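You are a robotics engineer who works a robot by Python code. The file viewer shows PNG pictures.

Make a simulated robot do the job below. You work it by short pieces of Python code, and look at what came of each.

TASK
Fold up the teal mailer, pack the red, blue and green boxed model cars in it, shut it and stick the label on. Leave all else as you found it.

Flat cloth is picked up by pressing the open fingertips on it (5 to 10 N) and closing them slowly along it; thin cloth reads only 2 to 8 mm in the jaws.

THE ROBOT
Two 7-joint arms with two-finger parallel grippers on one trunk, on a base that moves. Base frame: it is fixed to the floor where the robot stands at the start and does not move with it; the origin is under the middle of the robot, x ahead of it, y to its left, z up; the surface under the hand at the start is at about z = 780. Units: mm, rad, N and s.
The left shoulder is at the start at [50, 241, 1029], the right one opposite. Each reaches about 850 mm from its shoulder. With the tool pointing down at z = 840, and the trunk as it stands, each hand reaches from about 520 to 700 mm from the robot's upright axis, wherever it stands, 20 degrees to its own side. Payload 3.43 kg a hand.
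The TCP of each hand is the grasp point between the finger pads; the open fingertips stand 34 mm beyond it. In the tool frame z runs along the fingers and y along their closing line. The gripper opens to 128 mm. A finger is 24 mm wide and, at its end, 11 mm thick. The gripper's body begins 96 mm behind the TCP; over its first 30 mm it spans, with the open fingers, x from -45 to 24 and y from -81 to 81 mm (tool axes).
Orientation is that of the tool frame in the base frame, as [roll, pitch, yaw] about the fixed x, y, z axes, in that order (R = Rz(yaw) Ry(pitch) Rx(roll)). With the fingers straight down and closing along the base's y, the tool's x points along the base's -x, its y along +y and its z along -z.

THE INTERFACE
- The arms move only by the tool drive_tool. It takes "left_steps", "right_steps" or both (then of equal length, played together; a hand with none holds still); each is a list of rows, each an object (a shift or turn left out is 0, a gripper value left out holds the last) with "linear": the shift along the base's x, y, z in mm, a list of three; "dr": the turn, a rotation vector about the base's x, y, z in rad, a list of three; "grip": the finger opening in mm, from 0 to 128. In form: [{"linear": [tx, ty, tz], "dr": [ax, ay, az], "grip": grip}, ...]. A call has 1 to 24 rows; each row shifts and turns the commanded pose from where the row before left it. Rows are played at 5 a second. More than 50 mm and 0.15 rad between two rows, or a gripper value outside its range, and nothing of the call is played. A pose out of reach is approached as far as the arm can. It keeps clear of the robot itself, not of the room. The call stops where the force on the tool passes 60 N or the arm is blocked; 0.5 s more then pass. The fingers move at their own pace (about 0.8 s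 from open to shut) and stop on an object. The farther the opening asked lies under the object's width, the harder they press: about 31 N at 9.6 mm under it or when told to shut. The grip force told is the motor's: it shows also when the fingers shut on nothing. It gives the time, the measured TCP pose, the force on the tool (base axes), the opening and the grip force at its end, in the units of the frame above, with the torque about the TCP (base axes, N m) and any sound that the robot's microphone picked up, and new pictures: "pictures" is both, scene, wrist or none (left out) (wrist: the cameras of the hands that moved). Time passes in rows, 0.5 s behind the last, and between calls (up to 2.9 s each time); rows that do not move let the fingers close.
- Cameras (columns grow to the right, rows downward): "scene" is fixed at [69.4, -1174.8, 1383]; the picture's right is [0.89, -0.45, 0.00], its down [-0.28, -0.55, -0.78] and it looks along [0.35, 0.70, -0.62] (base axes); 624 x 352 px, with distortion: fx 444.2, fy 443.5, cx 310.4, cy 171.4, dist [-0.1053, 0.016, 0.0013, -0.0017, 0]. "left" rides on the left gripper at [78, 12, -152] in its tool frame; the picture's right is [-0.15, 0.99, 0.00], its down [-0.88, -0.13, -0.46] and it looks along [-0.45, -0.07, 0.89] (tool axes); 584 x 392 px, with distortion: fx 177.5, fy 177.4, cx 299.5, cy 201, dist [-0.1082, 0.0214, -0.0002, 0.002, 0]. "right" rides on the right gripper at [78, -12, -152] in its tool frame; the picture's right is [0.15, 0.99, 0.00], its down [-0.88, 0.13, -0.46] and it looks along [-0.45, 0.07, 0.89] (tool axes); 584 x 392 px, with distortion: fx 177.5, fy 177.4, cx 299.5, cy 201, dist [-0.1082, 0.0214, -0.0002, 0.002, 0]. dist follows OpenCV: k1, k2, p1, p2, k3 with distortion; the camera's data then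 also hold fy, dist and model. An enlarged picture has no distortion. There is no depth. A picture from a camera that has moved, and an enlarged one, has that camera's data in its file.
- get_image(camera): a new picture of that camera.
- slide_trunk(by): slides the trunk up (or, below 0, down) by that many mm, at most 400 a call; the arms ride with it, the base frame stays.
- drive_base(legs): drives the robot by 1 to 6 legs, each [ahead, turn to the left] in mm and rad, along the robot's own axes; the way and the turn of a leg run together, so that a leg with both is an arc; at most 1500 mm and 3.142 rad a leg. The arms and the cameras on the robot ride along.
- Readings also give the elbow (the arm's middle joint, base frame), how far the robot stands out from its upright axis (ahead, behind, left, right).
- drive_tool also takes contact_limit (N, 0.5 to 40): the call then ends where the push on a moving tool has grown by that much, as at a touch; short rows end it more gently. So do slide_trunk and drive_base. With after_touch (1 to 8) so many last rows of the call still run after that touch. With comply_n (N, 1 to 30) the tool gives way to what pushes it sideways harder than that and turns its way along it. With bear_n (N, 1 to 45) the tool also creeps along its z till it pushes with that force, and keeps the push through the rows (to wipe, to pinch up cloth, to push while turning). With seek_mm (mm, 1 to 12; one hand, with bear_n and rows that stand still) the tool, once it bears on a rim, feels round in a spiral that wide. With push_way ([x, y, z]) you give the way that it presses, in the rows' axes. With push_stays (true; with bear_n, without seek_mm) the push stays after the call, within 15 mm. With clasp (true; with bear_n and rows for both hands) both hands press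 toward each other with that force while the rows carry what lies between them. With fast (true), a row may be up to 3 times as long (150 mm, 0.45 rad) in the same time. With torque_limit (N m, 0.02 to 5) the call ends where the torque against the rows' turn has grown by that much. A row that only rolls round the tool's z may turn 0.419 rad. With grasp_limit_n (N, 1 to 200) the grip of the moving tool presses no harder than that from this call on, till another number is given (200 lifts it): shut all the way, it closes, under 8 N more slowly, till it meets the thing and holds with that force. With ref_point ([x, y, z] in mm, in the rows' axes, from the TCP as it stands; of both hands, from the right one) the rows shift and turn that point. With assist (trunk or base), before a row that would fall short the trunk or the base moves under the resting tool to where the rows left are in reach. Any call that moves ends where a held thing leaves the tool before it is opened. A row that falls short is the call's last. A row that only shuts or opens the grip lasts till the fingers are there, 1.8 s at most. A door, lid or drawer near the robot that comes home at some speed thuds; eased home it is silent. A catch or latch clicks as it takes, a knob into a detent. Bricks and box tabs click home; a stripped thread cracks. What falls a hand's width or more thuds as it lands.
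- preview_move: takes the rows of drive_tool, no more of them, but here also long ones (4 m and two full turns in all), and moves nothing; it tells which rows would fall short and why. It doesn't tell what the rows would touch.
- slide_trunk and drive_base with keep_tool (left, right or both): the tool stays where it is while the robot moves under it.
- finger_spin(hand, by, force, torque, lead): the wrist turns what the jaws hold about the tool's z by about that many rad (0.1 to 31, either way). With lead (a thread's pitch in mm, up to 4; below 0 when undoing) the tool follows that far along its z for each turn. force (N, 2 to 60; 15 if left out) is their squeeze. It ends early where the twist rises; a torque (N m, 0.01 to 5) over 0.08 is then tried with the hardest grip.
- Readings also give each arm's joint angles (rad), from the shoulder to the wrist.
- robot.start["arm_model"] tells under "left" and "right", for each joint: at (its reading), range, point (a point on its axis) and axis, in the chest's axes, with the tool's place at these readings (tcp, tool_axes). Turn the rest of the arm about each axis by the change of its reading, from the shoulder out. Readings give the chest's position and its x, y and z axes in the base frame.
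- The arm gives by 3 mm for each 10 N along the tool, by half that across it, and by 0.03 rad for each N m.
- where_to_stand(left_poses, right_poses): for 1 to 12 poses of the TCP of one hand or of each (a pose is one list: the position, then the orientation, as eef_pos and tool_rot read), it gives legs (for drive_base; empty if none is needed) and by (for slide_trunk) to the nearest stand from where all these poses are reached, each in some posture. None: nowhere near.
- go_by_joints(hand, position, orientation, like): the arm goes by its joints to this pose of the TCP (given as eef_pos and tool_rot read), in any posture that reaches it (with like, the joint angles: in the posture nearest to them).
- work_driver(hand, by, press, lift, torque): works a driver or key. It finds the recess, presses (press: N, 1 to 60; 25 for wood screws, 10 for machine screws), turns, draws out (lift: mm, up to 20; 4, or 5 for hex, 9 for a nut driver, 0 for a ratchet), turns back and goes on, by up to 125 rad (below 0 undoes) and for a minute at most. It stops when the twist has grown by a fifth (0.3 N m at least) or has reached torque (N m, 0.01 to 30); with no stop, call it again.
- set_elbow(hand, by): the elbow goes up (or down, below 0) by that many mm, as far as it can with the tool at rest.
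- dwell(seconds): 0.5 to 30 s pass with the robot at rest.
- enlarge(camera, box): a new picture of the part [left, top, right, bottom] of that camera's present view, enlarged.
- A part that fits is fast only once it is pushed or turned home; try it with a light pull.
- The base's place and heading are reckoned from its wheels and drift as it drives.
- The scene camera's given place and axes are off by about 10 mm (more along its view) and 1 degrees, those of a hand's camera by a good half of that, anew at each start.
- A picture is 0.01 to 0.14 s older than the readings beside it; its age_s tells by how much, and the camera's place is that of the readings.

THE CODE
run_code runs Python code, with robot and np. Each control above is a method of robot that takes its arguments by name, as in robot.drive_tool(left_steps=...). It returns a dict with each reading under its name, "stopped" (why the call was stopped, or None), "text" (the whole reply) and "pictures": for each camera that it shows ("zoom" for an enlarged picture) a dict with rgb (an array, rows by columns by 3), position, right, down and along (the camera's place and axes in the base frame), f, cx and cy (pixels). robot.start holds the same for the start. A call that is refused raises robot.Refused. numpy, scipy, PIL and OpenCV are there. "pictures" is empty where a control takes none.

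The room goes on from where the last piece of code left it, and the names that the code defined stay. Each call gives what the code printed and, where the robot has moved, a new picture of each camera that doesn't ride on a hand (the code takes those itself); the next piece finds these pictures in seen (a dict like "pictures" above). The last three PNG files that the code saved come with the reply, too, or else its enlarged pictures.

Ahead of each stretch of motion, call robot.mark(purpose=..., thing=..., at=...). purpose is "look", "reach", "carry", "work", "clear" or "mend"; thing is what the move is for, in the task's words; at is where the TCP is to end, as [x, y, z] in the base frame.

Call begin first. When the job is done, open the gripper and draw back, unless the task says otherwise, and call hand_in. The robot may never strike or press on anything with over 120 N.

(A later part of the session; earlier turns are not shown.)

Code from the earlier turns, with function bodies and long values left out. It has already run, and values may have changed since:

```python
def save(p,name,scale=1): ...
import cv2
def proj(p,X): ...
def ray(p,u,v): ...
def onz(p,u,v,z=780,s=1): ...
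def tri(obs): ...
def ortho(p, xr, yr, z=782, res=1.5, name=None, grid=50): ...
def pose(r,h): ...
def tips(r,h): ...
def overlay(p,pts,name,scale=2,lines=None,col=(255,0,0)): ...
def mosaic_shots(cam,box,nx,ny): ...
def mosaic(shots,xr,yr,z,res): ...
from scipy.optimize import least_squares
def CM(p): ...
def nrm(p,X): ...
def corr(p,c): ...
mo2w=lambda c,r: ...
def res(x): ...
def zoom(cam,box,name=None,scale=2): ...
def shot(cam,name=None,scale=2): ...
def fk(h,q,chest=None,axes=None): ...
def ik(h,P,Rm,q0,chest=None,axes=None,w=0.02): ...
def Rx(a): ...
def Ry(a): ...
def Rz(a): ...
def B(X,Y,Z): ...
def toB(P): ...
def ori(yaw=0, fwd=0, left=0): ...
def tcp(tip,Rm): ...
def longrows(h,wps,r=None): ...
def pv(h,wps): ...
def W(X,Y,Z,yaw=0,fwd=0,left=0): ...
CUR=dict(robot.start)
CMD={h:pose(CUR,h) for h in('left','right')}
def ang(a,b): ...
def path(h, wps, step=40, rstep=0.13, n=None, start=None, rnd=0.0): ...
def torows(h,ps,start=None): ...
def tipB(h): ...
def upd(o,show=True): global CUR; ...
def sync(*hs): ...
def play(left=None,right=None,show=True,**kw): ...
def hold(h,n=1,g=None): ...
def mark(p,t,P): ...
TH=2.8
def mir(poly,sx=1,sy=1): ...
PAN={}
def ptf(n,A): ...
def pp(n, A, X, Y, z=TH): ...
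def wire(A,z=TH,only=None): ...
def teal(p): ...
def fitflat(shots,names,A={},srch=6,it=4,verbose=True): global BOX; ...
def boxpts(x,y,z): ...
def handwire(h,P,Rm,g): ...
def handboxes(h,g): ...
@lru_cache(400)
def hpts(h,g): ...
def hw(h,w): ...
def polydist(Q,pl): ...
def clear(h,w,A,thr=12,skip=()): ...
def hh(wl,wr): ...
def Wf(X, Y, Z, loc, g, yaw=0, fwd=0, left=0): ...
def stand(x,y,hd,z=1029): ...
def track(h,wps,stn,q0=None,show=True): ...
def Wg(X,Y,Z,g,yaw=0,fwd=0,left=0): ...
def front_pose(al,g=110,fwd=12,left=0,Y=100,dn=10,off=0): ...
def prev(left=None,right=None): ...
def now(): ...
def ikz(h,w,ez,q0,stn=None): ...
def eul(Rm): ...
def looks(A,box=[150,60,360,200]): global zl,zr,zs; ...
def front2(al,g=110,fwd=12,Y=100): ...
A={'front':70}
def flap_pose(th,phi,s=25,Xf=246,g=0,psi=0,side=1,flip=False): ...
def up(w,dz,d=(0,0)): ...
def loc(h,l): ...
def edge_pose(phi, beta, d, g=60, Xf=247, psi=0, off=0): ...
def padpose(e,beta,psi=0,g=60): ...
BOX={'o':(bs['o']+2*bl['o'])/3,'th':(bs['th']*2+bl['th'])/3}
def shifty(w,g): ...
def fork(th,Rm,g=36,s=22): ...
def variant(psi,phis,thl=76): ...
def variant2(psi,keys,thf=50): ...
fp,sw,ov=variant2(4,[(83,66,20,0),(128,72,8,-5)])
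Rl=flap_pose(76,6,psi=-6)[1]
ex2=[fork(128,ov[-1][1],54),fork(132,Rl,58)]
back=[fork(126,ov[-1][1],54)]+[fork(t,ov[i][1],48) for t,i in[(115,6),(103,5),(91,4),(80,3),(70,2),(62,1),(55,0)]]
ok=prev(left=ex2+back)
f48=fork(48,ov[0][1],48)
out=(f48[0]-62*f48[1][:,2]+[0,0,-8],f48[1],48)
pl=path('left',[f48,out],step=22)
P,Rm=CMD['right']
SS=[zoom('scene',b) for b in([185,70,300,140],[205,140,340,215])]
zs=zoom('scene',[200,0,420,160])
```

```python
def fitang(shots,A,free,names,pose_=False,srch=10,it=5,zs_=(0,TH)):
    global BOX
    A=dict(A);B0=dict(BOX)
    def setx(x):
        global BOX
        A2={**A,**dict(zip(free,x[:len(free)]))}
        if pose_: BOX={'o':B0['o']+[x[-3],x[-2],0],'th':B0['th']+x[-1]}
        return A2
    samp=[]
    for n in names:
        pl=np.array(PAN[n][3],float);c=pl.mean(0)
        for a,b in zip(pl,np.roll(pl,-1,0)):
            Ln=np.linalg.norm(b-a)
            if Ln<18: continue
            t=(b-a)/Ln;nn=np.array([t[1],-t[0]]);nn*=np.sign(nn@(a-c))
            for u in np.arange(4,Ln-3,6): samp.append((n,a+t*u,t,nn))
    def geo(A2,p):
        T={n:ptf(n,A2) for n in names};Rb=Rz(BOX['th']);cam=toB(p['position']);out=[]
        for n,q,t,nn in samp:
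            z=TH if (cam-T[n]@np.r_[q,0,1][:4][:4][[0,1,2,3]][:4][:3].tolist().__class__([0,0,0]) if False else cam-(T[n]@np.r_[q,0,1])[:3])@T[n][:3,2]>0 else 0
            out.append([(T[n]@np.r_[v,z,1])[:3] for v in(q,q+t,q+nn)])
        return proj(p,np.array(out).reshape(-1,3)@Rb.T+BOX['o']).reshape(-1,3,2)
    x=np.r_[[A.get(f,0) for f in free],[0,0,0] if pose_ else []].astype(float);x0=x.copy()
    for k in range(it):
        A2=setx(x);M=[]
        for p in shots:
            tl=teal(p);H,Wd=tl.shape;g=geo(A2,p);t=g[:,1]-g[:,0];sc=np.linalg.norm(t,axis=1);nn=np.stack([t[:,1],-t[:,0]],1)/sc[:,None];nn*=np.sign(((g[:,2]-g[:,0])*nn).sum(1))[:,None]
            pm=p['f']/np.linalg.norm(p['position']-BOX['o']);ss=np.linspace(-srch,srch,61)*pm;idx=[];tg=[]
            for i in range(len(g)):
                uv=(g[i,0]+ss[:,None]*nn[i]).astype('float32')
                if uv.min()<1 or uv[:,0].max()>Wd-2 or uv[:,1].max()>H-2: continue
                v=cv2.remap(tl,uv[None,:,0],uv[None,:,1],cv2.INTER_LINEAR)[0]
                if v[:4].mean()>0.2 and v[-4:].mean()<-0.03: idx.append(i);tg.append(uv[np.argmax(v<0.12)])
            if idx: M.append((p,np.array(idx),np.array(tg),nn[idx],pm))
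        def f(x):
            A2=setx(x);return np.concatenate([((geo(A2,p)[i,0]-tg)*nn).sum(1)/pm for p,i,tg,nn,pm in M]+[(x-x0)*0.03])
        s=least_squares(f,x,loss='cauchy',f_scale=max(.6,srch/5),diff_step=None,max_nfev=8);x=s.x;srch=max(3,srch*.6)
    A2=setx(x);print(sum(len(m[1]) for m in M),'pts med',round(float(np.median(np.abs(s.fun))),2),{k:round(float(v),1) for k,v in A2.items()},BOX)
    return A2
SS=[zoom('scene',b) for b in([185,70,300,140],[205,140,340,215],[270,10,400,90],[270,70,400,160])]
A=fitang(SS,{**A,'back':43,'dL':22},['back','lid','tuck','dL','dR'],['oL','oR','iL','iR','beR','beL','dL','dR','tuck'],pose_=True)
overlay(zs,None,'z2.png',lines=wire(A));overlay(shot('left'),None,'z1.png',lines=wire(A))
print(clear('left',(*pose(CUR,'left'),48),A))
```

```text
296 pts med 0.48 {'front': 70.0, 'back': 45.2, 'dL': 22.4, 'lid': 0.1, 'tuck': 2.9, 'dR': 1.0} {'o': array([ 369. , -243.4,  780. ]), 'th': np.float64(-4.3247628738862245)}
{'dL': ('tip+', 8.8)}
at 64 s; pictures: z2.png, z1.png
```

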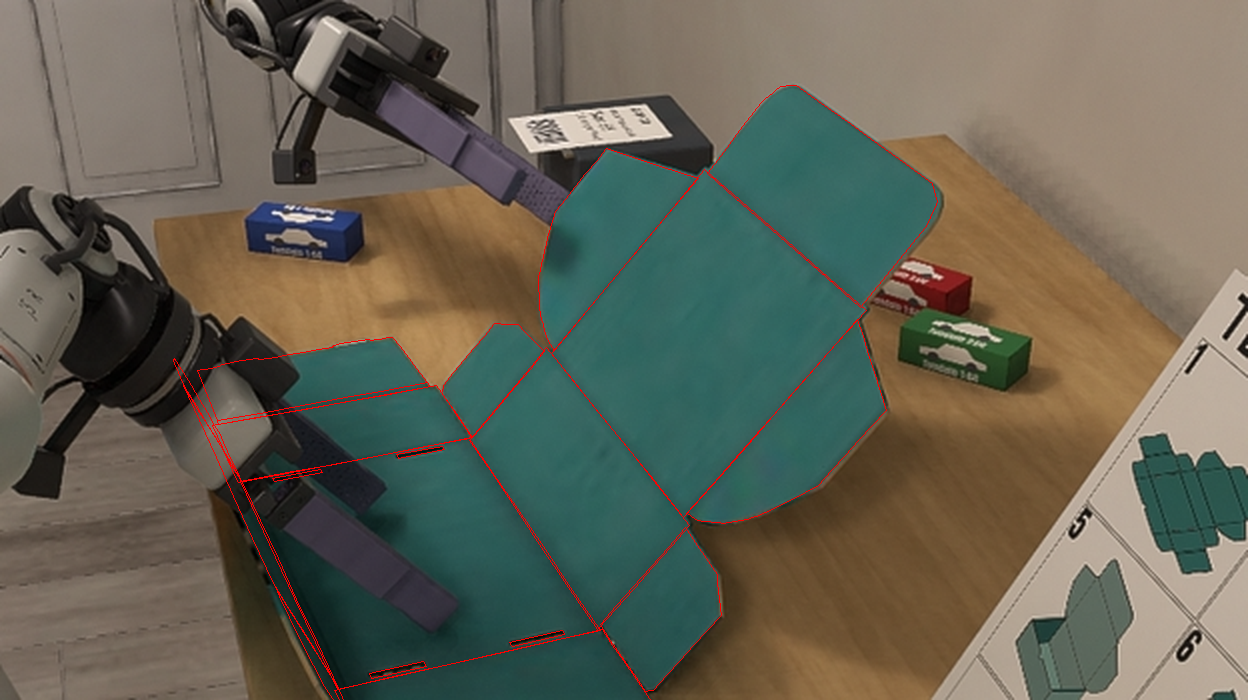

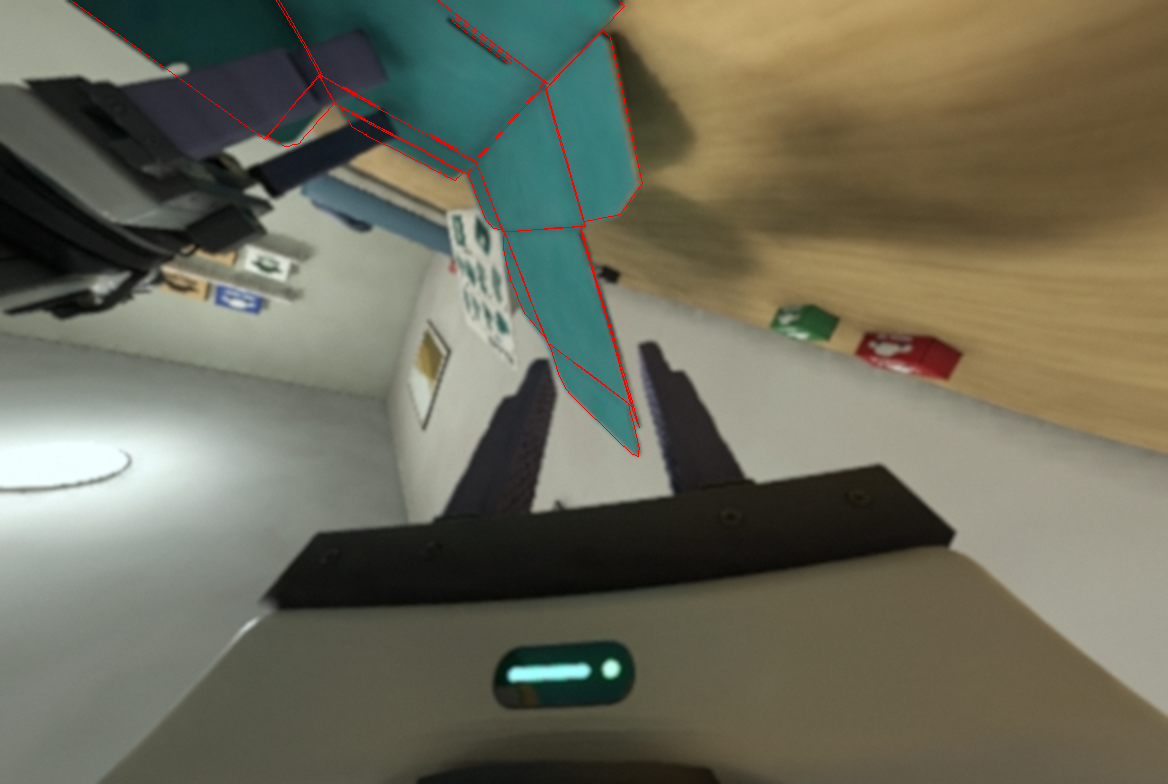

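```python
ex=Rz(BOX['th'])[:,0];ey=Rz(BOX['th'])[:,1]
def pdist(h,w,A,n,fing=True):
    X,ids=hw(h,w)
    if fing: X=X[ids<4]
    Ti=np.linalg.inv(ptf(n,A));Q=toB(X)@Ti[:3,:3].T+Ti[:3,3]
    return np.hypot(polydist(Q[:,:2],PAN[n][3]),np.maximum(np.abs(Q[:,2]-TH/2)-TH/2,0)).min()
def rod(h,n,A,X,Y,Rm,g=0,gap=0.6):
    T=ptf(n,A);nrm_=-(Rz(BOX['th'])@T[:3,2]);p=B(*pp(n,A,X,Y,0));d=70
    for _ in range(40):
        w=(p+nrm_*d-34*Rm[:,2],Rm,g);c=pdist(h,w,A,n)
        if c<gap+.3: break
        d-=max(c-gap,.2)*.9
    return w
RL=ori(yaw=-90,left=-38)
HV=Wg(0,-45,3,100)
be=[]
for e,th,s,r in[(0,45,32,58),(14,50,34,57),(32,54,36,56),(52,54,38,55),(72,50,38,54),(92,45,38,54),(112,42,38,54),(132,39,38,54),(148,36,38,54),(162,34,38,54)]:
    A2={**A,'back':th,'beL':e};w=rod('left','beL',A2,76+s,116.5+r,RL);be.append(w);print(e,toB(w[0]+34*RL[:,2]),clear('left',w,A2,15,skip=('beL',)),hh(w,HV)[0])
fe=[]
for e,th,s,r in[(0,70,32,58),(14,75,34,57),(32,78,36,56),(52,78,38,55),(72,75,38,54),(92,70,38,54),(112,66,38,54),(132,62,38,54),(148,59,38,54),(162,57,38,54)]:
    A2={**A,'front':th,'feL':e,'beL':75};w=rod('left','feL',A2,-76-s,116.5+r,RL);fe.append(w);print(e,toB(w[0]+34*RL[:,2]),clear('left',w,A2,15,skip=('feL',)),hh(w,HV)[0],clear('right',HV,A2,15,skip=('base',)))
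prev(left=be+fe)
```

```text
0 [125.  174.5  -2.4] {'table': ('tip+', -9.8)} 180
14 [107.2 178.3  19.6] {'table': ('tip+', 12.2)} 170
32 [ 86.8 174.5  38.1] {} 156
52 [ 72.1 164.3  51.2] {} 141
72 [ 64.7 147.6  60.5] {} 123
92 [ 64.4 126.2  66.7] {} 103
112 [ 67.8 107.   67.2] {} 87
132 [76.1 87.7 61.6] {} 76
148 [86.1 74.7 52.1] {} 75
162 [92.4 68.5 45. ] {'back': ('tip+', 13.3)} 77
0 [-110.2  174.5   23. ] {} 168 {'oR': ('tip-', 13.8), 'table': ('tip+', 3.0)}
14 [-88.3 176.2  33.3] {} 158 {'oR': ('tip-', 13.8), 'table': ('tip+', 3.0)}
32 [-69.  173.3  39.7] {} 149 {'oR': ('tip-', 13.8), 'table': ('tip+', 3.0)}
52 [-51.8 163.8  45.4] {} 135 {'oR': ('tip-', 13.8), 'table': ('tip+', 3.0)}
72 [-40.7 147.4  50.2] {} 117 {'oR': ('tip-', 13.8), 'table': ('tip+', 3.0)}
92 [-37.9 126.4  55.7] {} 96 {'oR': ('tip-', 13.8), 'table': ('tip+', 3.0)}
112 [-41.1 108.8  58.5] {} 79 {'oR': ('tip-', 13.8), 'table': ('tip+', 3.0)}
132 [-50.6  90.2  58. ] {} 64 {'oR': ('tip-', 13.8), 'table': ('tip+', 3.0)}
148 [-62.4  77.   53.9] {} 59 {'oR': ('tip-', 13.8), 'table': ('tip+', 3.0)}
162 [-73.3  68.8  48.4] {'front': ('tip-', 13.2)} 61 {'oR': ('tip-', 13.8), 'table': ('tip+', 3.0)}
20 rows: left hand would fall short: row 1, 2, 3, 4, 5, 6, 7, 8, 9, 10, 11, 12 (row 1: joint 3, 5 at its end (1 is at the shoulder); short by 39.0 mm and 0.384 rad; another posture of the arm reaches the last pose; with assist the robot looks for a place from which the rows are in reach)
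at 64 s; pictures: scene
```

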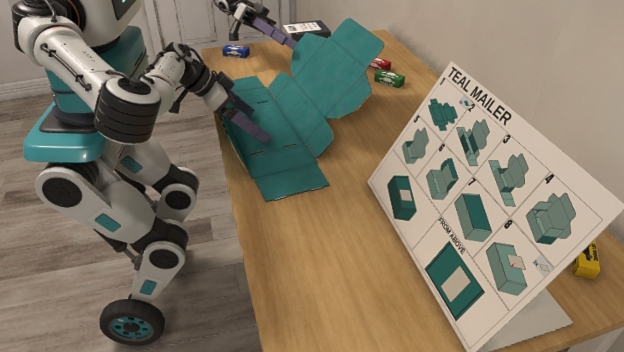

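```python
print(CUR['left_joint angles'],CUR['left_elbow'],np.round(Rz(-BOX['th'])@pose(CUR,'left')[1],2).tolist())
def tp(X,Y,Z,Rm,g=0): return (B(X,Y,Z)-34*Rm[:,2],Rm,g)
for yaw in(-90,-60,-45):
    RL=ori(yaw=yaw,left=-36)
    app=[tp(135,215,95,ori(yaw=-30,left=-45,fwd=10),30),tp(140,205,55,RL,5),tp(136,180,18,RL)]
    print(yaw);prev(left=app+[tp(87,174,38,RL),tp(64,126,67,RL),tp(92,68,45,RL),tp(40,150,110,RL),tp(-115,190,100,RL),tp(-112,175,23,RL),tp(-38,126,56,RL),tp(-73,69,48,RL)])
    track('left',app+[tp(92,68,45,RL),tp(-112,175,23,RL),tp(-73,69,48,RL)],now())
```

```text
[0.859, 1.241, -1.258, 2.094, -2.128, 0.028, -2.37] [330.3, 437.5, 1041.9] [[-0.58, 0.71, 0.39], [-0.05, 0.45, -0.89], [-0.81, -0.54, -0.23]]
-90
11 rows: left hand would fall short: row 2, 3, 4, 5, 6, 7, 8, 9 (row 2: joint 7 at its end (1 is at the shoulder); short by 27.0 mm and 0.733 rad; another posture of the arm reaches the last pose; with assist the robot looks for a place from which the rows are in reach)
  q [1.1, 1.2, -1.19, 2.02, -1.52, 0.81, -2.59] err 0.0 0.0 elbow [170. 523. -53.] wrist [395. 324. -52.]
  q [2.13, 0.81, -2.55, 2.05, -1.78, 0.28, -2.98] err 21.0 0.25 elbow [247. 458. 103.] wrist [392. 265. -76.]
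  q [2.02, 0.71, -2.55, 1.96, -1.79, 0.19, -2.98] err 15.8 0.2 elbow [276. 435.  90.] wrist [ 407.  251. -109.]
  q [1.95, 0.49, -2.31, 1.88, -1.57, 0.32, -2.98] err 7.7 0.1 elbow [316. 373.  92.] wrist [423. 148. -77.]
  q [1.75, 0.88, -2.24, 2.49, -2.22, 0.58, -2.59] err 14.8 0.07 elbow [258. 471.  26.] wrist [256. 197. -99.]
  q [1.76, 0.54, -2.02, 2.3, -2.13, 0.67, -2.39] err 0.0 0.0 elbow [322. 386.  42.] wrist [295. 108. -69.]
-60
11 rows: left hand would fall short: row 2, 3, 4, 8, 9 (row 2: joint 7 at its end (1 is at the shoulder); short by 15.0 mm and 0.209 rad; another posture of the arm reaches the last pose; with assist the robot looks for a place from which the rows are in reach)
  q [1.1, 1.2, -1.19, 2.02, -1.52, 0.81, -2.59] err 0.0 0.0 elbow [170. 523. -53.] wrist [395. 324. -52.]
  q [1.28, 1.01, -1.38, 1.89, -1.57, 1.0, -2.98] err 9.8 0.11 elbow [225. 493. -49.] wrist [435. 279. -55.]
  q [1.37, 0.94, -1.62, 1.83, -1.57, 0.83, -2.98] err 7.6 0.09 elbow [245. 480. -40.] wrist [441. 259. -94.]
  q [1.42, 0.66, -1.6, 1.77, -1.6, 0.85, -2.81] err 0.0 0.0 elbow [303. 416. -40.] wrist [452. 157. -72.]
  q [1.19, 1.01, -1.65, 2.49, -2.1, 0.88, -2.37] err 14.8 0.07 elbow [217. 494. -68.] wrist [256. 197. -99.]
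  q [1.29, 0.63, -1.56, 2.3, -2.11, 1.03, -2.15] err 0.0 0.0 elbow [301. 409. -73.] wrist [295. 108. -69.]
-45
11 rows: left hand would fall short: row 8, 9 (row 8: joint 4 at its end (1 is at the shoulder); short by 54.0 mm and 0.0 rad; another posture of the arm reaches the last pose; with assist the robot looks for a place from which the rows are in reach)
  q [1.1, 1.2, -1.19, 2.02, -1.52, 0.81, -2.59] err 0.0 0.0 elbow [170. 523. -53.] wrist [395. 324. -52.]
  q [1.16, 0.99, -1.23, 1.78, -1.45, 1.07, -2.96] err 0.0 0.0 elbow [222. 491. -68.] wrist [456. 302. -62.]
  q [1.11, 0.92, -1.28, 1.74, -1.52, 0.99, -2.93] err 0.0 0.0 elbow [235. 476. -85.] wrist [460. 277. -99.]
  q [1.2, 0.65, -1.32, 1.77, -1.73, 1.03, -2.57] err 0.0 0.0 elbow [294. 412. -89.] wrist [452. 157. -72.]
  q [0.93, 1.01, -1.37, 2.49, -2.09, 1.0, -2.19] err 14.8 0.07 elbow [ 199.  493. -106.] wrist [256. 197. -99.]
  q [1.07, 0.61, -1.35, 2.3, -2.14, 1.18, -2.0] err 0.0 0.0 elbow [ 284.  404. -123.] wrist [295. 108. -69.]
at 64 s; pictures: scene
```

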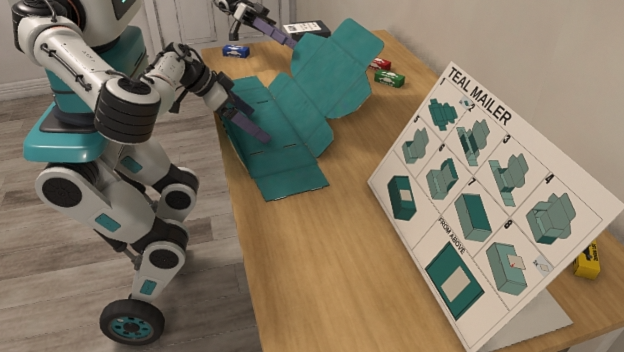

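```python
RB=ori(yaw=-15,left=-36)
be=[tp(133,178,17,RB),tp(118,178,18,RB)]
for e,th,s,r in[(14,50,36,57),(32,54,36,56),(52,54,38,55),(72,50,38,54),(92,45,38,54),(112,42,38,54),(132,39,38,54),(148,36,38,54),(162,34,38,54)]:
    A2={**A,'back':th,'beL':e};w=rod('left','beL',A2,76+s,116.5+r,RB);be.append(w);print(e,toB(w[0]+34*w[1][:,2]),clear('left',w,A2,15,skip=('beL',)),hh(w,HV)[0])
print([clear('left',w,A,15) for w in be[:2]])
app=path('left',[tp(140,218,100,ori(yaw=-25,left=-48,fwd=12),24),tp(142,210,55,RB,0),be[0]],step=30)
print([clear('left',w,A,12) for w in app])
fe=[]
for e,th,s,r in[(0,70,34,58),(14,75,34,57),(32,78,36,56),(52,78,38,55),(72,75,38,54),(92,70,38,54),(112,66,38,54),(132,62,38,54),(148,59,38,54),(162,57,38,54)]:
    A2={**A,'front':th,'feL':e,'beL':75};Rm=ori(yaw=np.interp(e,[0,160],[-45,-25]),left=np.interp(e,[0,100],[-14,-32]));w=rod('left','feL',A2,-76-s,116.5+r,Rm,gap=5 if e==0 else .6);fe.append(w);print(e,toB(w[0]+34*w[1][:,2]),clear('left',w,A2,15,skip=('feL',)),hh(w,HV)[0])
prev(left=app[1::2]+be[::2]+[tp(40,150,110,RB),tp(-115,185,100,fe[0][1])]+fe)
```

```text
14 [107.8 178.1  21.7] {'table': ('tip+', 13.6)} 171
32 [ 86.3 174.2  38.4] {} 157
52 [ 71.1 162.7  52. ] {} 141
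72 [ 64.  144.7  61.1] {} 122
92 [ 64.4 127.8  66.8] {} 106
112 [ 67.7 107.7  67.5] {} 89
132 [76.1 87.7 61.6] {} 77
148 [85.4 75.5 53.1] {} 75
162 [92.1 68.6 45.4] {'back': ('tip+', 14.3)} 76
[{'beL': ('tip-', 0.0), 'table': ('tip+', 8.9)}, {'beL': ('tip-', 0.0), 'table': ('tip+', 9.9)}]
[{}, {}, {}, {}, {}, {}, {}, {'beL': ('tip-', 3.7)}, {'beL': ('tip-', 0.0), 'table': ('tip+', 8.9)}]
0 [-124.9  174.5   19.8] {} 160
14 [-93.  177.4  32. ] {} 150
32 [-67.2 172.1  40.1] {} 144
52 [-51.2 163.   45.5] {} 131
72 [-41.3 149.5  50. ] {} 116
92 [-37.8 130.   55.8] {} 97
112 [-41.8 106.9  58.2] {} 75
132 [-50.6  90.2  57.9] {} 64
148 [-60.6  78.3  55. ] {} 60
162 [-71.2  69.6  49.8] {} 62
22 rows: every row is in reach
at 64 s; pictures: scene
```

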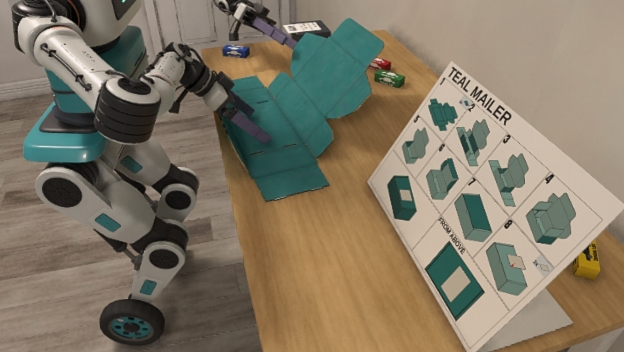

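```python
be[0]=tp(142,180,17,RB);be[1]=tp(124,179,18,RB)
app=path('left',[tp(140,218,100,ori(yaw=-25,left=-48,fwd=12),24),tp(146,208,55,RB,0),be[0]],step=30)
print([clear('left',w,A,6) for w in app])
pr=path('right',[Wf(-16,-24,12,(12,0,34),124,fwd=34),Wg(0,-45,12,100),up(HV,4)],n=len(app))
print([clear('right',w,A,6) for w in pr],max(ang(a[1],b[1]) for a,b in zip(pr[1:],pr)))
if prev(left=app,right=pr):
    mark('reach','teal mailer left back ear',be[0][0])
    o=play(left=app,right=pr)
    mark('work','teal mailer base',HV[0])
    o=play(right=[HV]*3,bear_n=25,push_stays=True)
    mark('work','teal mailer left back ear',be[-1][0])
    o=play(left=be[1:]+[be[-1]]*2)
    zs=zoom('scene',[200,10,380,130]);overlay(zs,None,'z2.png',lines=wire({**A,'back':36,'beL':160},only=['back','beL','lid']))
    overlay(shot('left'),None,'z1.png',lines=wire({**A,'back':36,'beL':160},only=['back','beL','lid','base']))
```

```text
[{}, {}, {}, {}, {}, {}, {}, {}, {}]
[{}, {}, {}, {}, {}, {}, {}, {}, {'base': ('tip+', 4.2)}] 0.07916648451611157
9 rows: every row is in reach
t 66.7 stopped: None
  left tipB [145.4 179.6  15.4] F [-0.8, 0.3, -0.1] M [-0.01, 0.02, -0.01] open 0.2 0.0 err [ 3.4 -0.5 -1.7] 0.006
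  right tipB [ -2.1 -45.9   6.2] F [-0.3, -0.6, -0.3] M [0.02, -0.01, -0.02] open 99.7 0.0 err [-2.2 -0.7 -0.8] 0.004
  > left joints allow a turn about the tool's z of: [0.524, -5.934]
  > right joints allow a turn about the tool's z of: [2.094, -3.84]
t 67.5 stopped: None
  left tipB [143.8 179.8  16.9] F [0.6, 0.6, 0.9] M [0.0, 0.01, -0.01] open 0.2 0.0 err [ 1.8 -0.3 -0.2] 0.004
  right tipB [ -1.9 -45.9   3.4] F [-7.0, -0.3, 26.0] M [0.1, 0.25, 0.04] open 99.3 0.0 err [-2.  -0.7  0.4] 0.002
  > left_mean force: [0.15, -0.06, 0.59]
  > right_mean force: [-5.4, -1.72, 21.19]
  > right joints allow a turn about the tool's z of: [2.094, -3.84]
t 70.8 stopped: None
  left tipB [95.5 69.2 43.6] F [-0.8, -0.1, 1.1] M [-0.02, -0.01, -0.01] open 0.2 0.1 err [ 3.4  0.4 -1.9] 0.004
  right tipB [ -1.9 -45.9   3.4] F [-7.6, -1.7, 24.8] M [0.11, 0.22, 0.03] open 99.3 0.0 err [0.1 0.  0. ] 0.002
  > left_mean force: [-0.37, 0.78, 0.34]
  > right_mean force: [-7.41, -2.26, 24.81]
  > left joints allow a turn about the tool's z of: [0.873, -5.061]
at 71 s; pictures: scene, z2.png, z1.png
```

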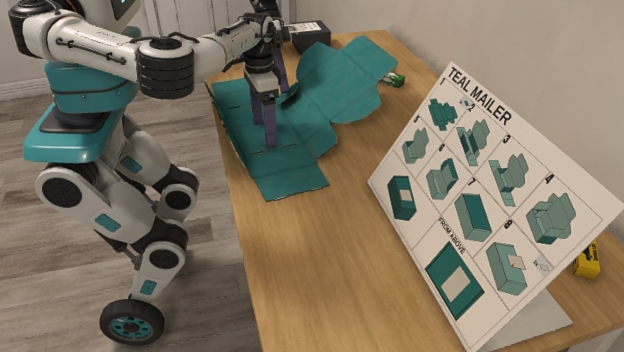

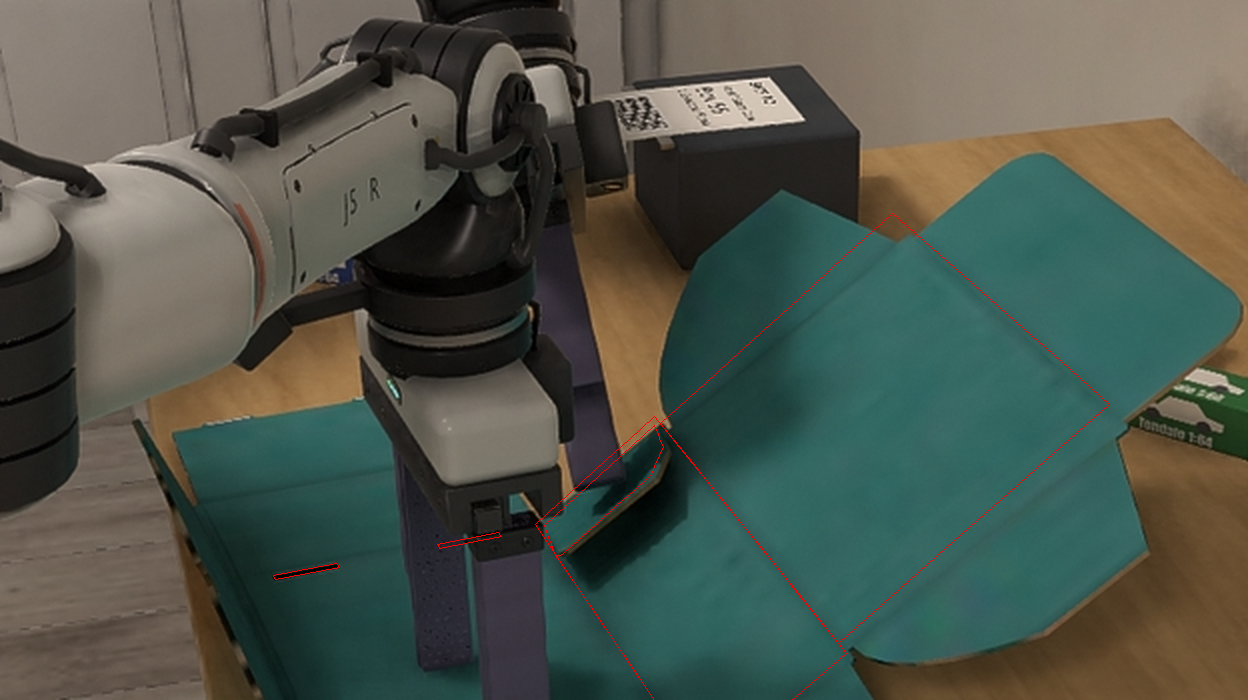

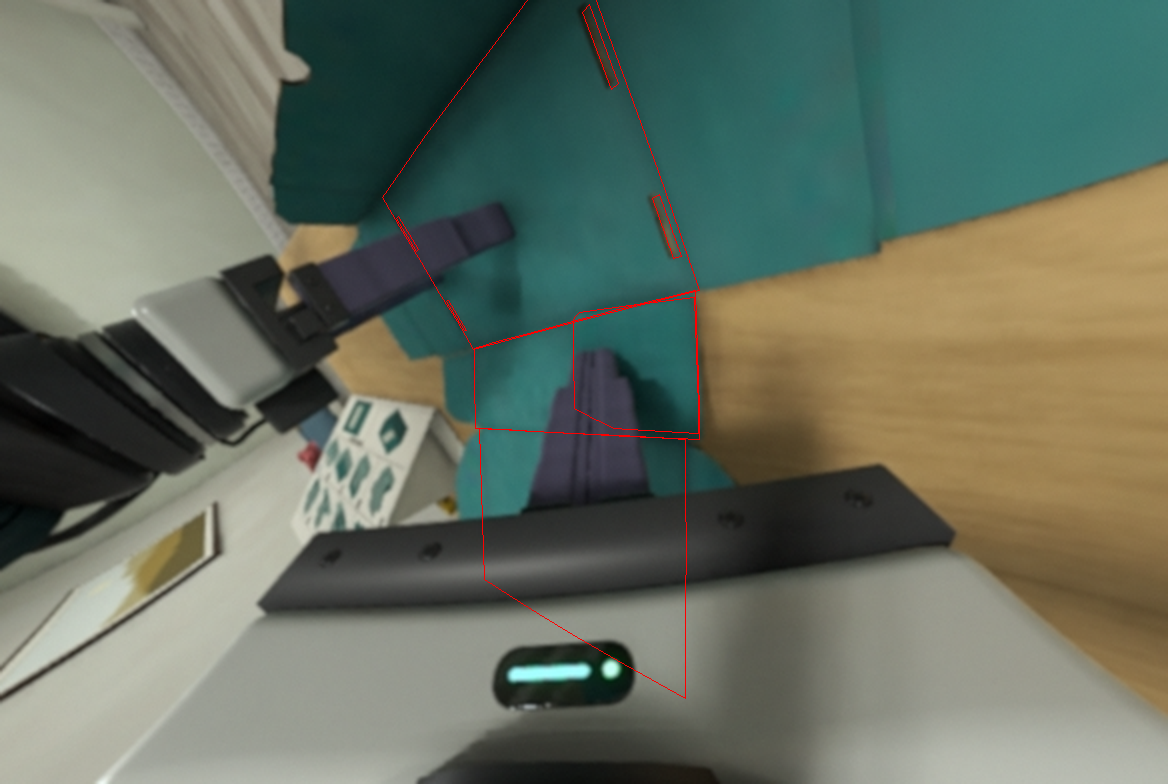

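```python
ret=[be[8],be[6],be[5],be[4]]
tr=path('left',[tp(25,172,62,ori(yaw=-22,left=-30)),tp(-60,182,92,ori(yaw=-38,left=-20)),tp(-118,182,90,fe[0][1]),tp(-132,178,55,fe[0][1]),fe[0]],start=ret[-1],step=42)
A1={**A,'beL':76}
print([clear('left',w,A1,10) for w in ret+tr])
if prev(left=ret+tr+fe[1:]):
    mark('reach','teal mailer left front ear',fe[0][0])
    o=play(left=ret+tr)
    mark('work','teal mailer left front ear',fe[-1][0])
    o=play(left=fe[1:]+[fe[-1]]*2)
    zs=zoom('scene',[170,20,380,160]);overlay(zs,None,'z2.png',lines=wire({**A1,'front':57,'feL':160},only=['back','beL','lid','feL','front']))
    overlay(shot('left'),None,'z1.png',lines=wire({**A1,'front':57,'feL':160},only=['back','beL','feL','front','base']))
```

```text
[{'beL': ('fin+', 0.0)}, {'beL': ('tip+', 0.0)}, {'beL': ('tip-', 3.1)}, {}, {}, {}, {}, {}, {}, {}, {'feL': ('fin+', 5.1)}]
20 rows: every row is in reach
t 74.1 stopped: None
  left tipB [-121.6  173.4   19.3] F [0.3, -0.3, 0.2] M [0.0, -0.01, 0.01] open 0.2 0.1 err [ 3.2 -1.4 -0.5] 0.002
  right tipB [ -1.8 -45.9   3.4] F [-6.8, -1.8, 24.9] M [0.13, 0.22, -0.02] open 99.4 0.0 err [0.2 0.  0. ] 0.002
  > left joints allow a turn about the tool's z of: [1.396, -5.061]
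t 77.1 stopped: None
  left tipB [-69.9  68.6  49.5] F [1.3, -0.4, 0.8] M [-0.09, 0.02, 0.01] open 0.2 0.4 err [ 1.2 -1.1 -0.2] 0.002
  right tipB [ -1.6 -45.8   3.4] F [-6.6, -2.1, 23.9] M [0.11, 0.29, -0.03] open 99.4 0.1 err [0.3 0.1 0. ] 0.0
  > left_mean force: [0.16, 0.18, 0.85]
  > right_mean force: [-6.89, -2.03, 24.36]
  > left joints allow a turn about the tool's z of: [2.793, -5.236]
at 77 s; pictures: scene, z2.png, z1.png
```

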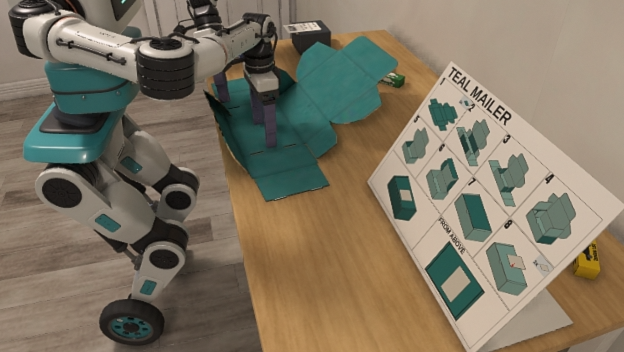

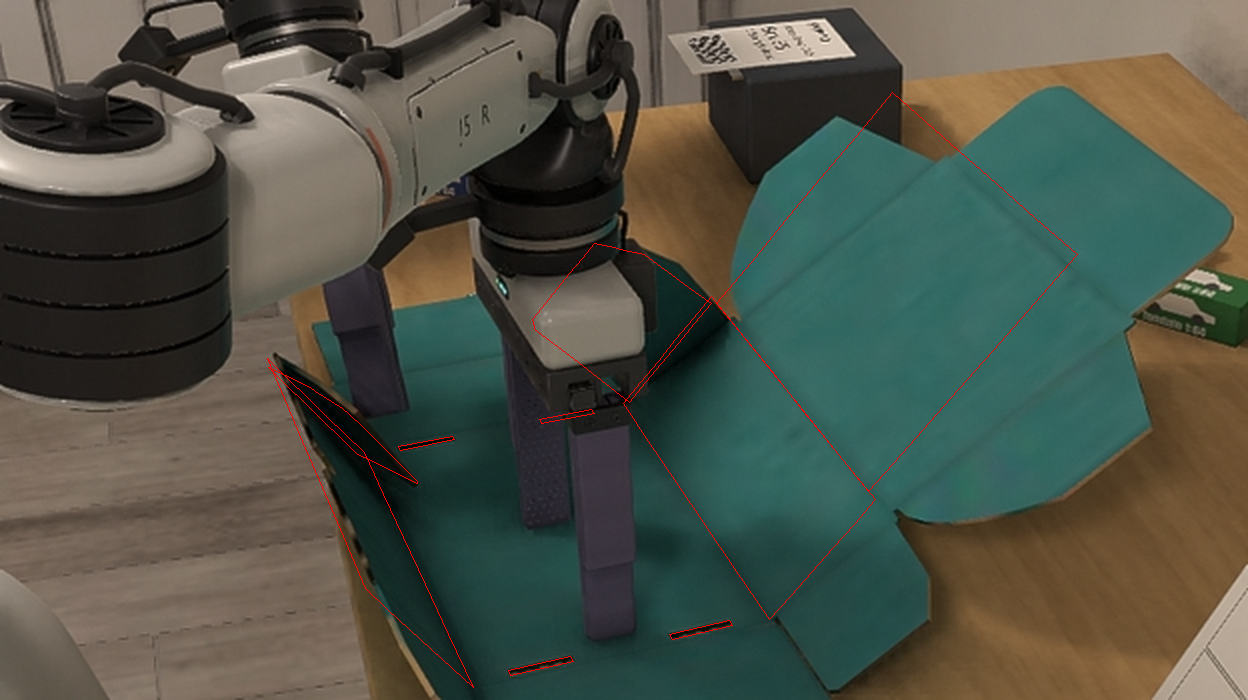

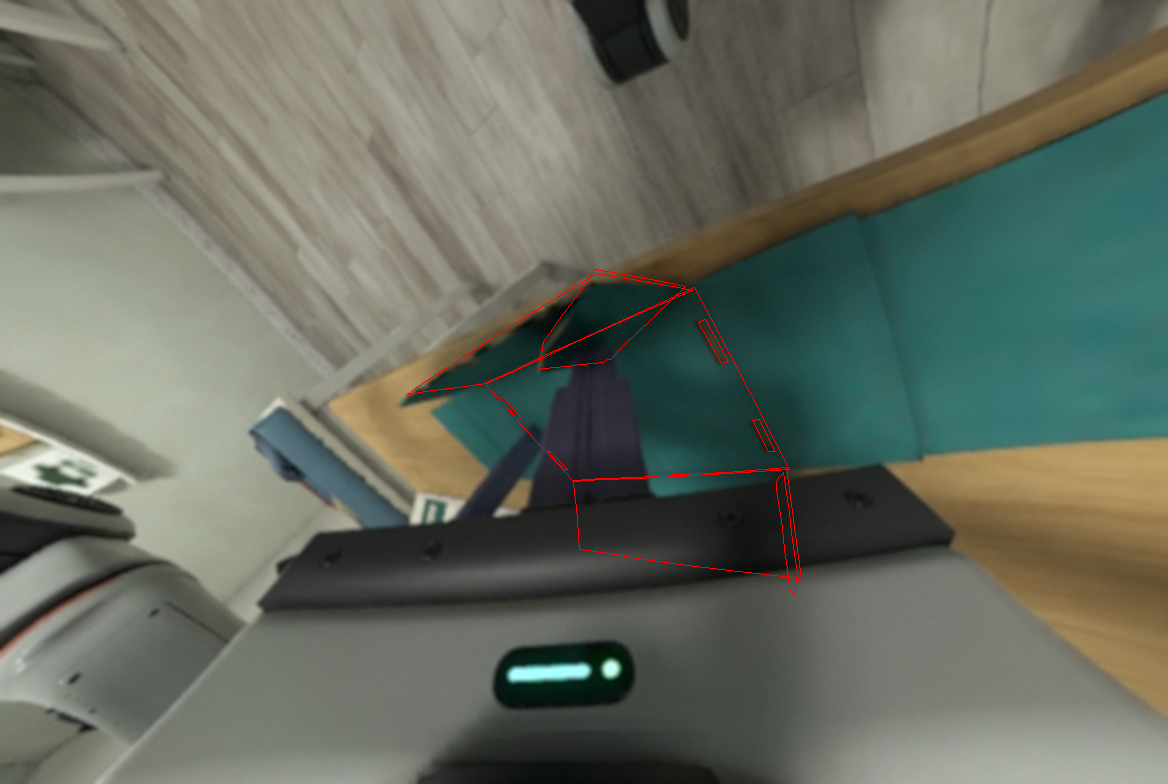

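```python
A={**A,'back':31,'front':59,'beL':70,'feL':70}
ret=[fe[7],fe[6],fe[5],fe[4]]
def sidepad(rho,beta,d=0.3,off=0,X=0,g=60,side=1,A2=None):
    n='iL' if side>0 else 'iR';A3=A2 or {'oL':rho,'oR':rho}
    e=pp(n,A3,X,side*283,0.6);Rm=ori(left=-side*beta)
    return B(e[0],e[1]-side*off,e[2])-Rm@np.array([0,side*g/2,34-d]),Rm,g
w0=up(sidepad(0,4,off=-4.5),6)
tr=path('left',[tp(-25,185,52,ori(yaw=-22,left=-20),10),up(sidepad(0,6,off=-4),35),w0],start=ret[-1],step=38)
print([clear('left',w,A,8) for w in ret+tr])
if prev(left=ret+tr):
    mark('reach','teal mailer left side wall',w0[0])
    o=play(left=ret+tr)
    SS=[zoom('scene',b) for b in([185,50,300,130],[205,130,340,215],[270,10,400,90],[270,70,400,160])]
    zl=shot('left')
    A=fitang(SS+[zl],A,['back','front','lid','dL'],['oL','oR','iL','iR','beR','feR','front','dL','dR','tuck'],pose_=True)
    zs=zoom('scene',[170,20,380,160]);overlay(zs,None,'z2.png',lines=wire(A,only=['back','beL','lid','feL','front']))
    overlay(zl,None,'z1.png',lines=wire(A));overlay(shot('right'),None,'z3.png',lines=wire(A))
    print('pad edge',loc('left',(0,30,34)))
```

```text
[{'feL': ('fin+', 2.8)}, {'feL': ('tip+', 0.0)}, {'feL': ('tip+', 0.0)}, {'feL': ('tip-', 0.0)}, {'feL': ('tip-', 6.3)}, {}, {}, {}, {}, {}, {'iL': ('tip+', 5.7), 'table': ('tip+', 5.5)}]
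11 rows: every row is in reach
t 80.1 stopped: None
  left tipB [  2.1 256.3   6.7] F [0.1, -1.0, 0.6] M [0.02, 0.04, 0.0] open 63.0 0.1 err [ 2.  -1.2 -1.7] 0.007
  right tipB [ -1.5 -45.8   3.4] F [-7.3, -2.2, 24.7] M [0.06, 0.26, 0.0] open 99.4 0.1 err [0.4 0.1 0. ] 0.0
  > left joints allow a turn about the tool's z of: [1.396, -4.363]
333 pts med 0.4 {'front': 60.3, 'back': 33.1, 'dL': 21.7, 'lid': -1.8, 'tuck': 2.9, 'dR': 1.0, 'beL': 70.0, 'feL': 70.0} {'o': array([ 368.5, -245. ,  780. ]), 'th': np.float64(-4.256671794939779)}
pad edge [  2.7 287.9   4.4]
at 80 s; pictures: scene, z2.png, z1.png, z3.png
```

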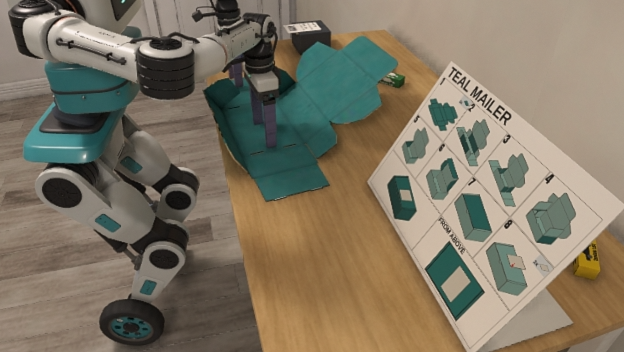

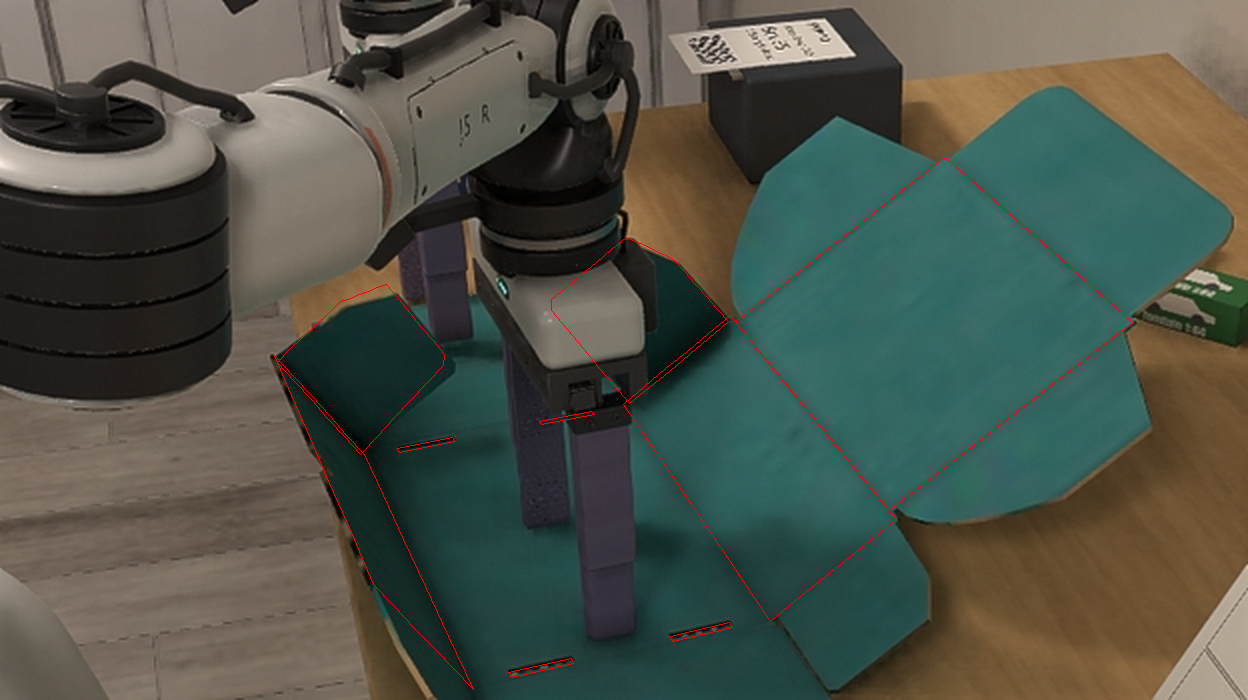

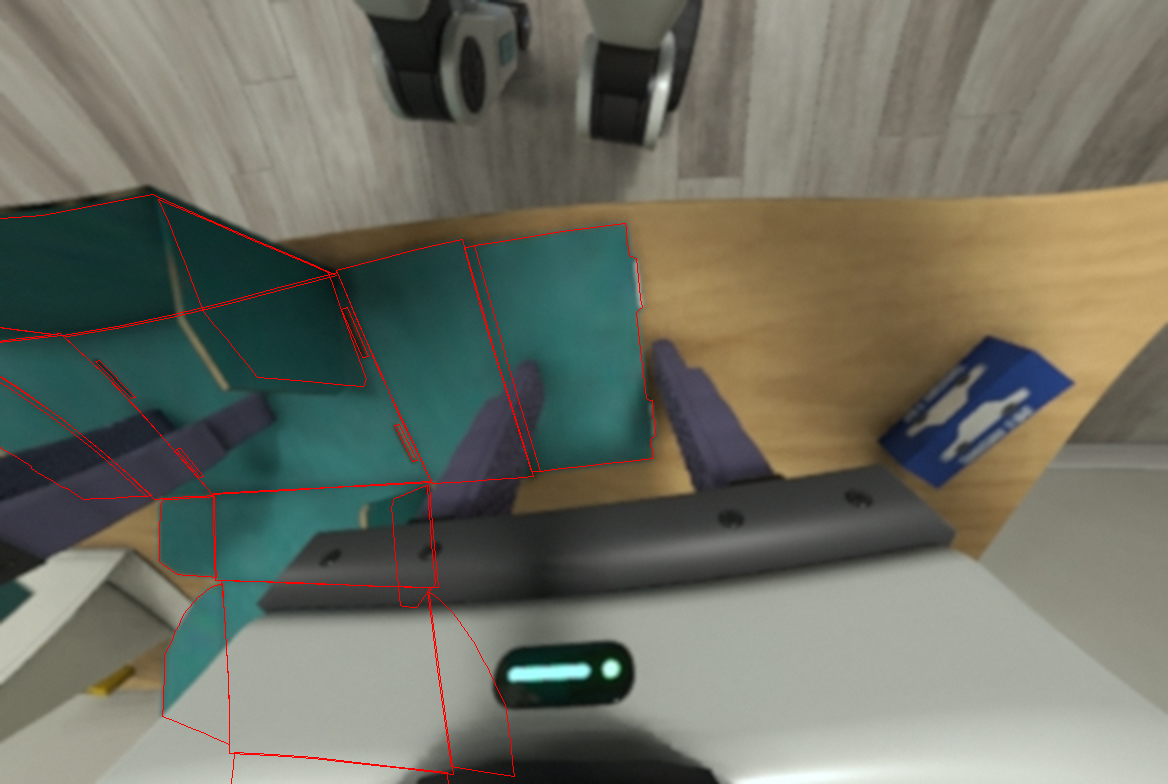

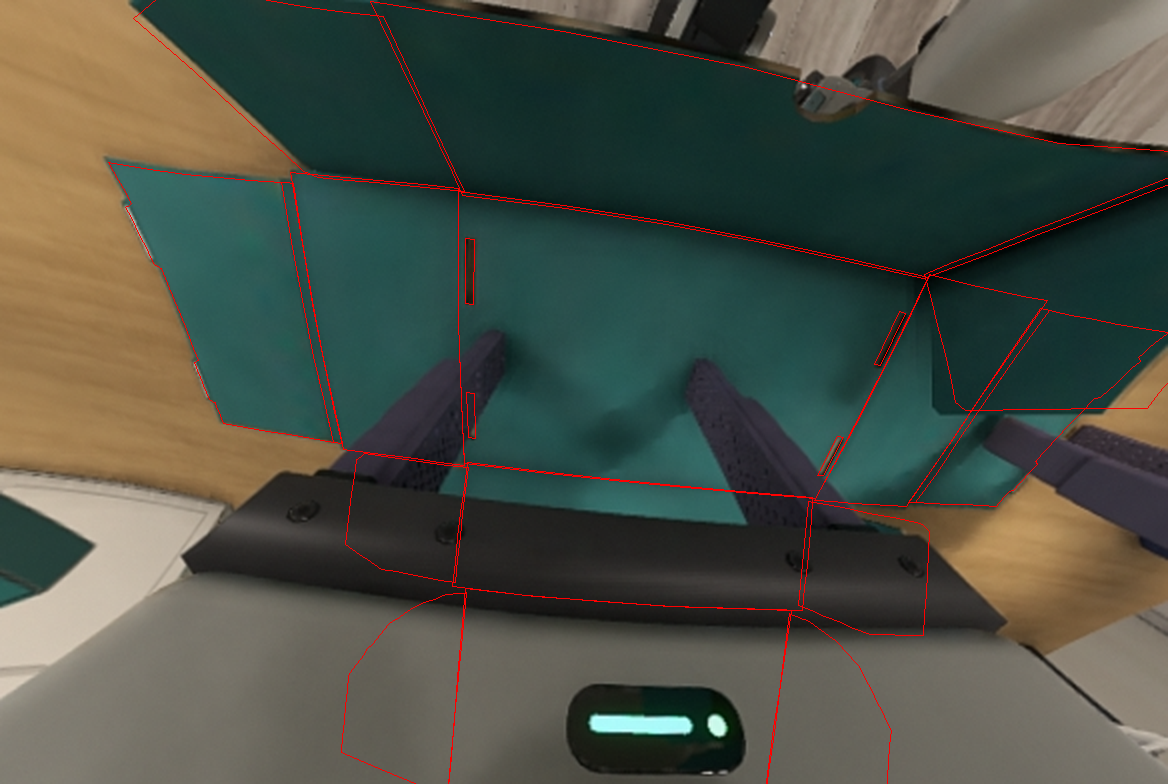

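```python
A.update(beL=80,feL=80);ex=Rz(BOX['th'])[:,0];ey=Rz(BOX['th'])[:,1]
sync('left');P,Rm=CMD['left']
o=play(left=path('left',[(P+[0,0,-8],Rm,60)],step=2.7),contact_limit=3.5)
e=loc('left',(0,CUR['left_opening']/2,34));print('pad edge',e)
P,Rm=CMD['left'];d0=e[1]-283+0.5
pl=[(P-d0*0.6*ey,Rm,60),(P-d0*ey,Rm,60)];pl+=[pl[-1]]*2
P1=pl[-1][0]
hs=np.cumsum([1,2,3,5,7,9,11])
pl+=[(P1+[0,0,h]-0.9*(163-np.sqrt(163**2-h**2))*ey,Rm,60) for h in hs]
mark('work','teal mailer left side wall',pl[-1][0])
o=play(left=pl,bear_n=7,push_way=[float(a) for a in -ey])
print('pad edge',loc('left',(0,30,34)))
A2={**A,'oL':13}
overlay(shot('left'),None,'z1.png',lines=wire(A2));overlay(shot('right'),None,'z3.png',lines=wire(A2))
```

```text
t 81.3 stopped: stopped in row 3 (left hand): the force on the tool changed by as much as was asked; the commanded pose now lies on the row's line, as far along as the tool got
  left tipB [  2.1 258.    3.1] F [-0.3, 1.3, 0.7] M [0.05, -0.01, 0.01] open 59.9 0.5 err [-0.7  0.   4.4] 0.002
  right tipB [ -1.2 -44.1   3.4] F [-6.0, -2.4, 24.3] M [0.09, 0.23, -0.01] open 99.4 0.0 err [0.4 0.1 0. ] 0.0
  > left joints allow a turn about the tool's z of: [1.396, -4.363]
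  > stopped in row 3 (left hand): the force on the tool changed by as much as was asked; the commanded pose now lies on the row's line, as far along as the tool got
pad edge [  2.  287.9   0.9]
t 84.0 stopped: None
  left tipB [  3.4 246.6  41.4] F [0.1, -0.5, -0.1] M [-0.04, 0.0, -0.02] open 59.9 0.0 err [ 1.2 -2.2  0.3] 0.004
  right tipB [ -1.1 -44.1   3.4] F [-6.3, -1.9, 24.8] M [0.13, 0.23, -0.02] open 99.3 0.0 err [0.5 0.1 0. ] 0.0
  > left joints allow a turn about the tool's z of: [1.396, -4.363]
pad edge [  3.3 276.5  39.3]
at 84 s; pictures: scene, z1.png, z3.png
```

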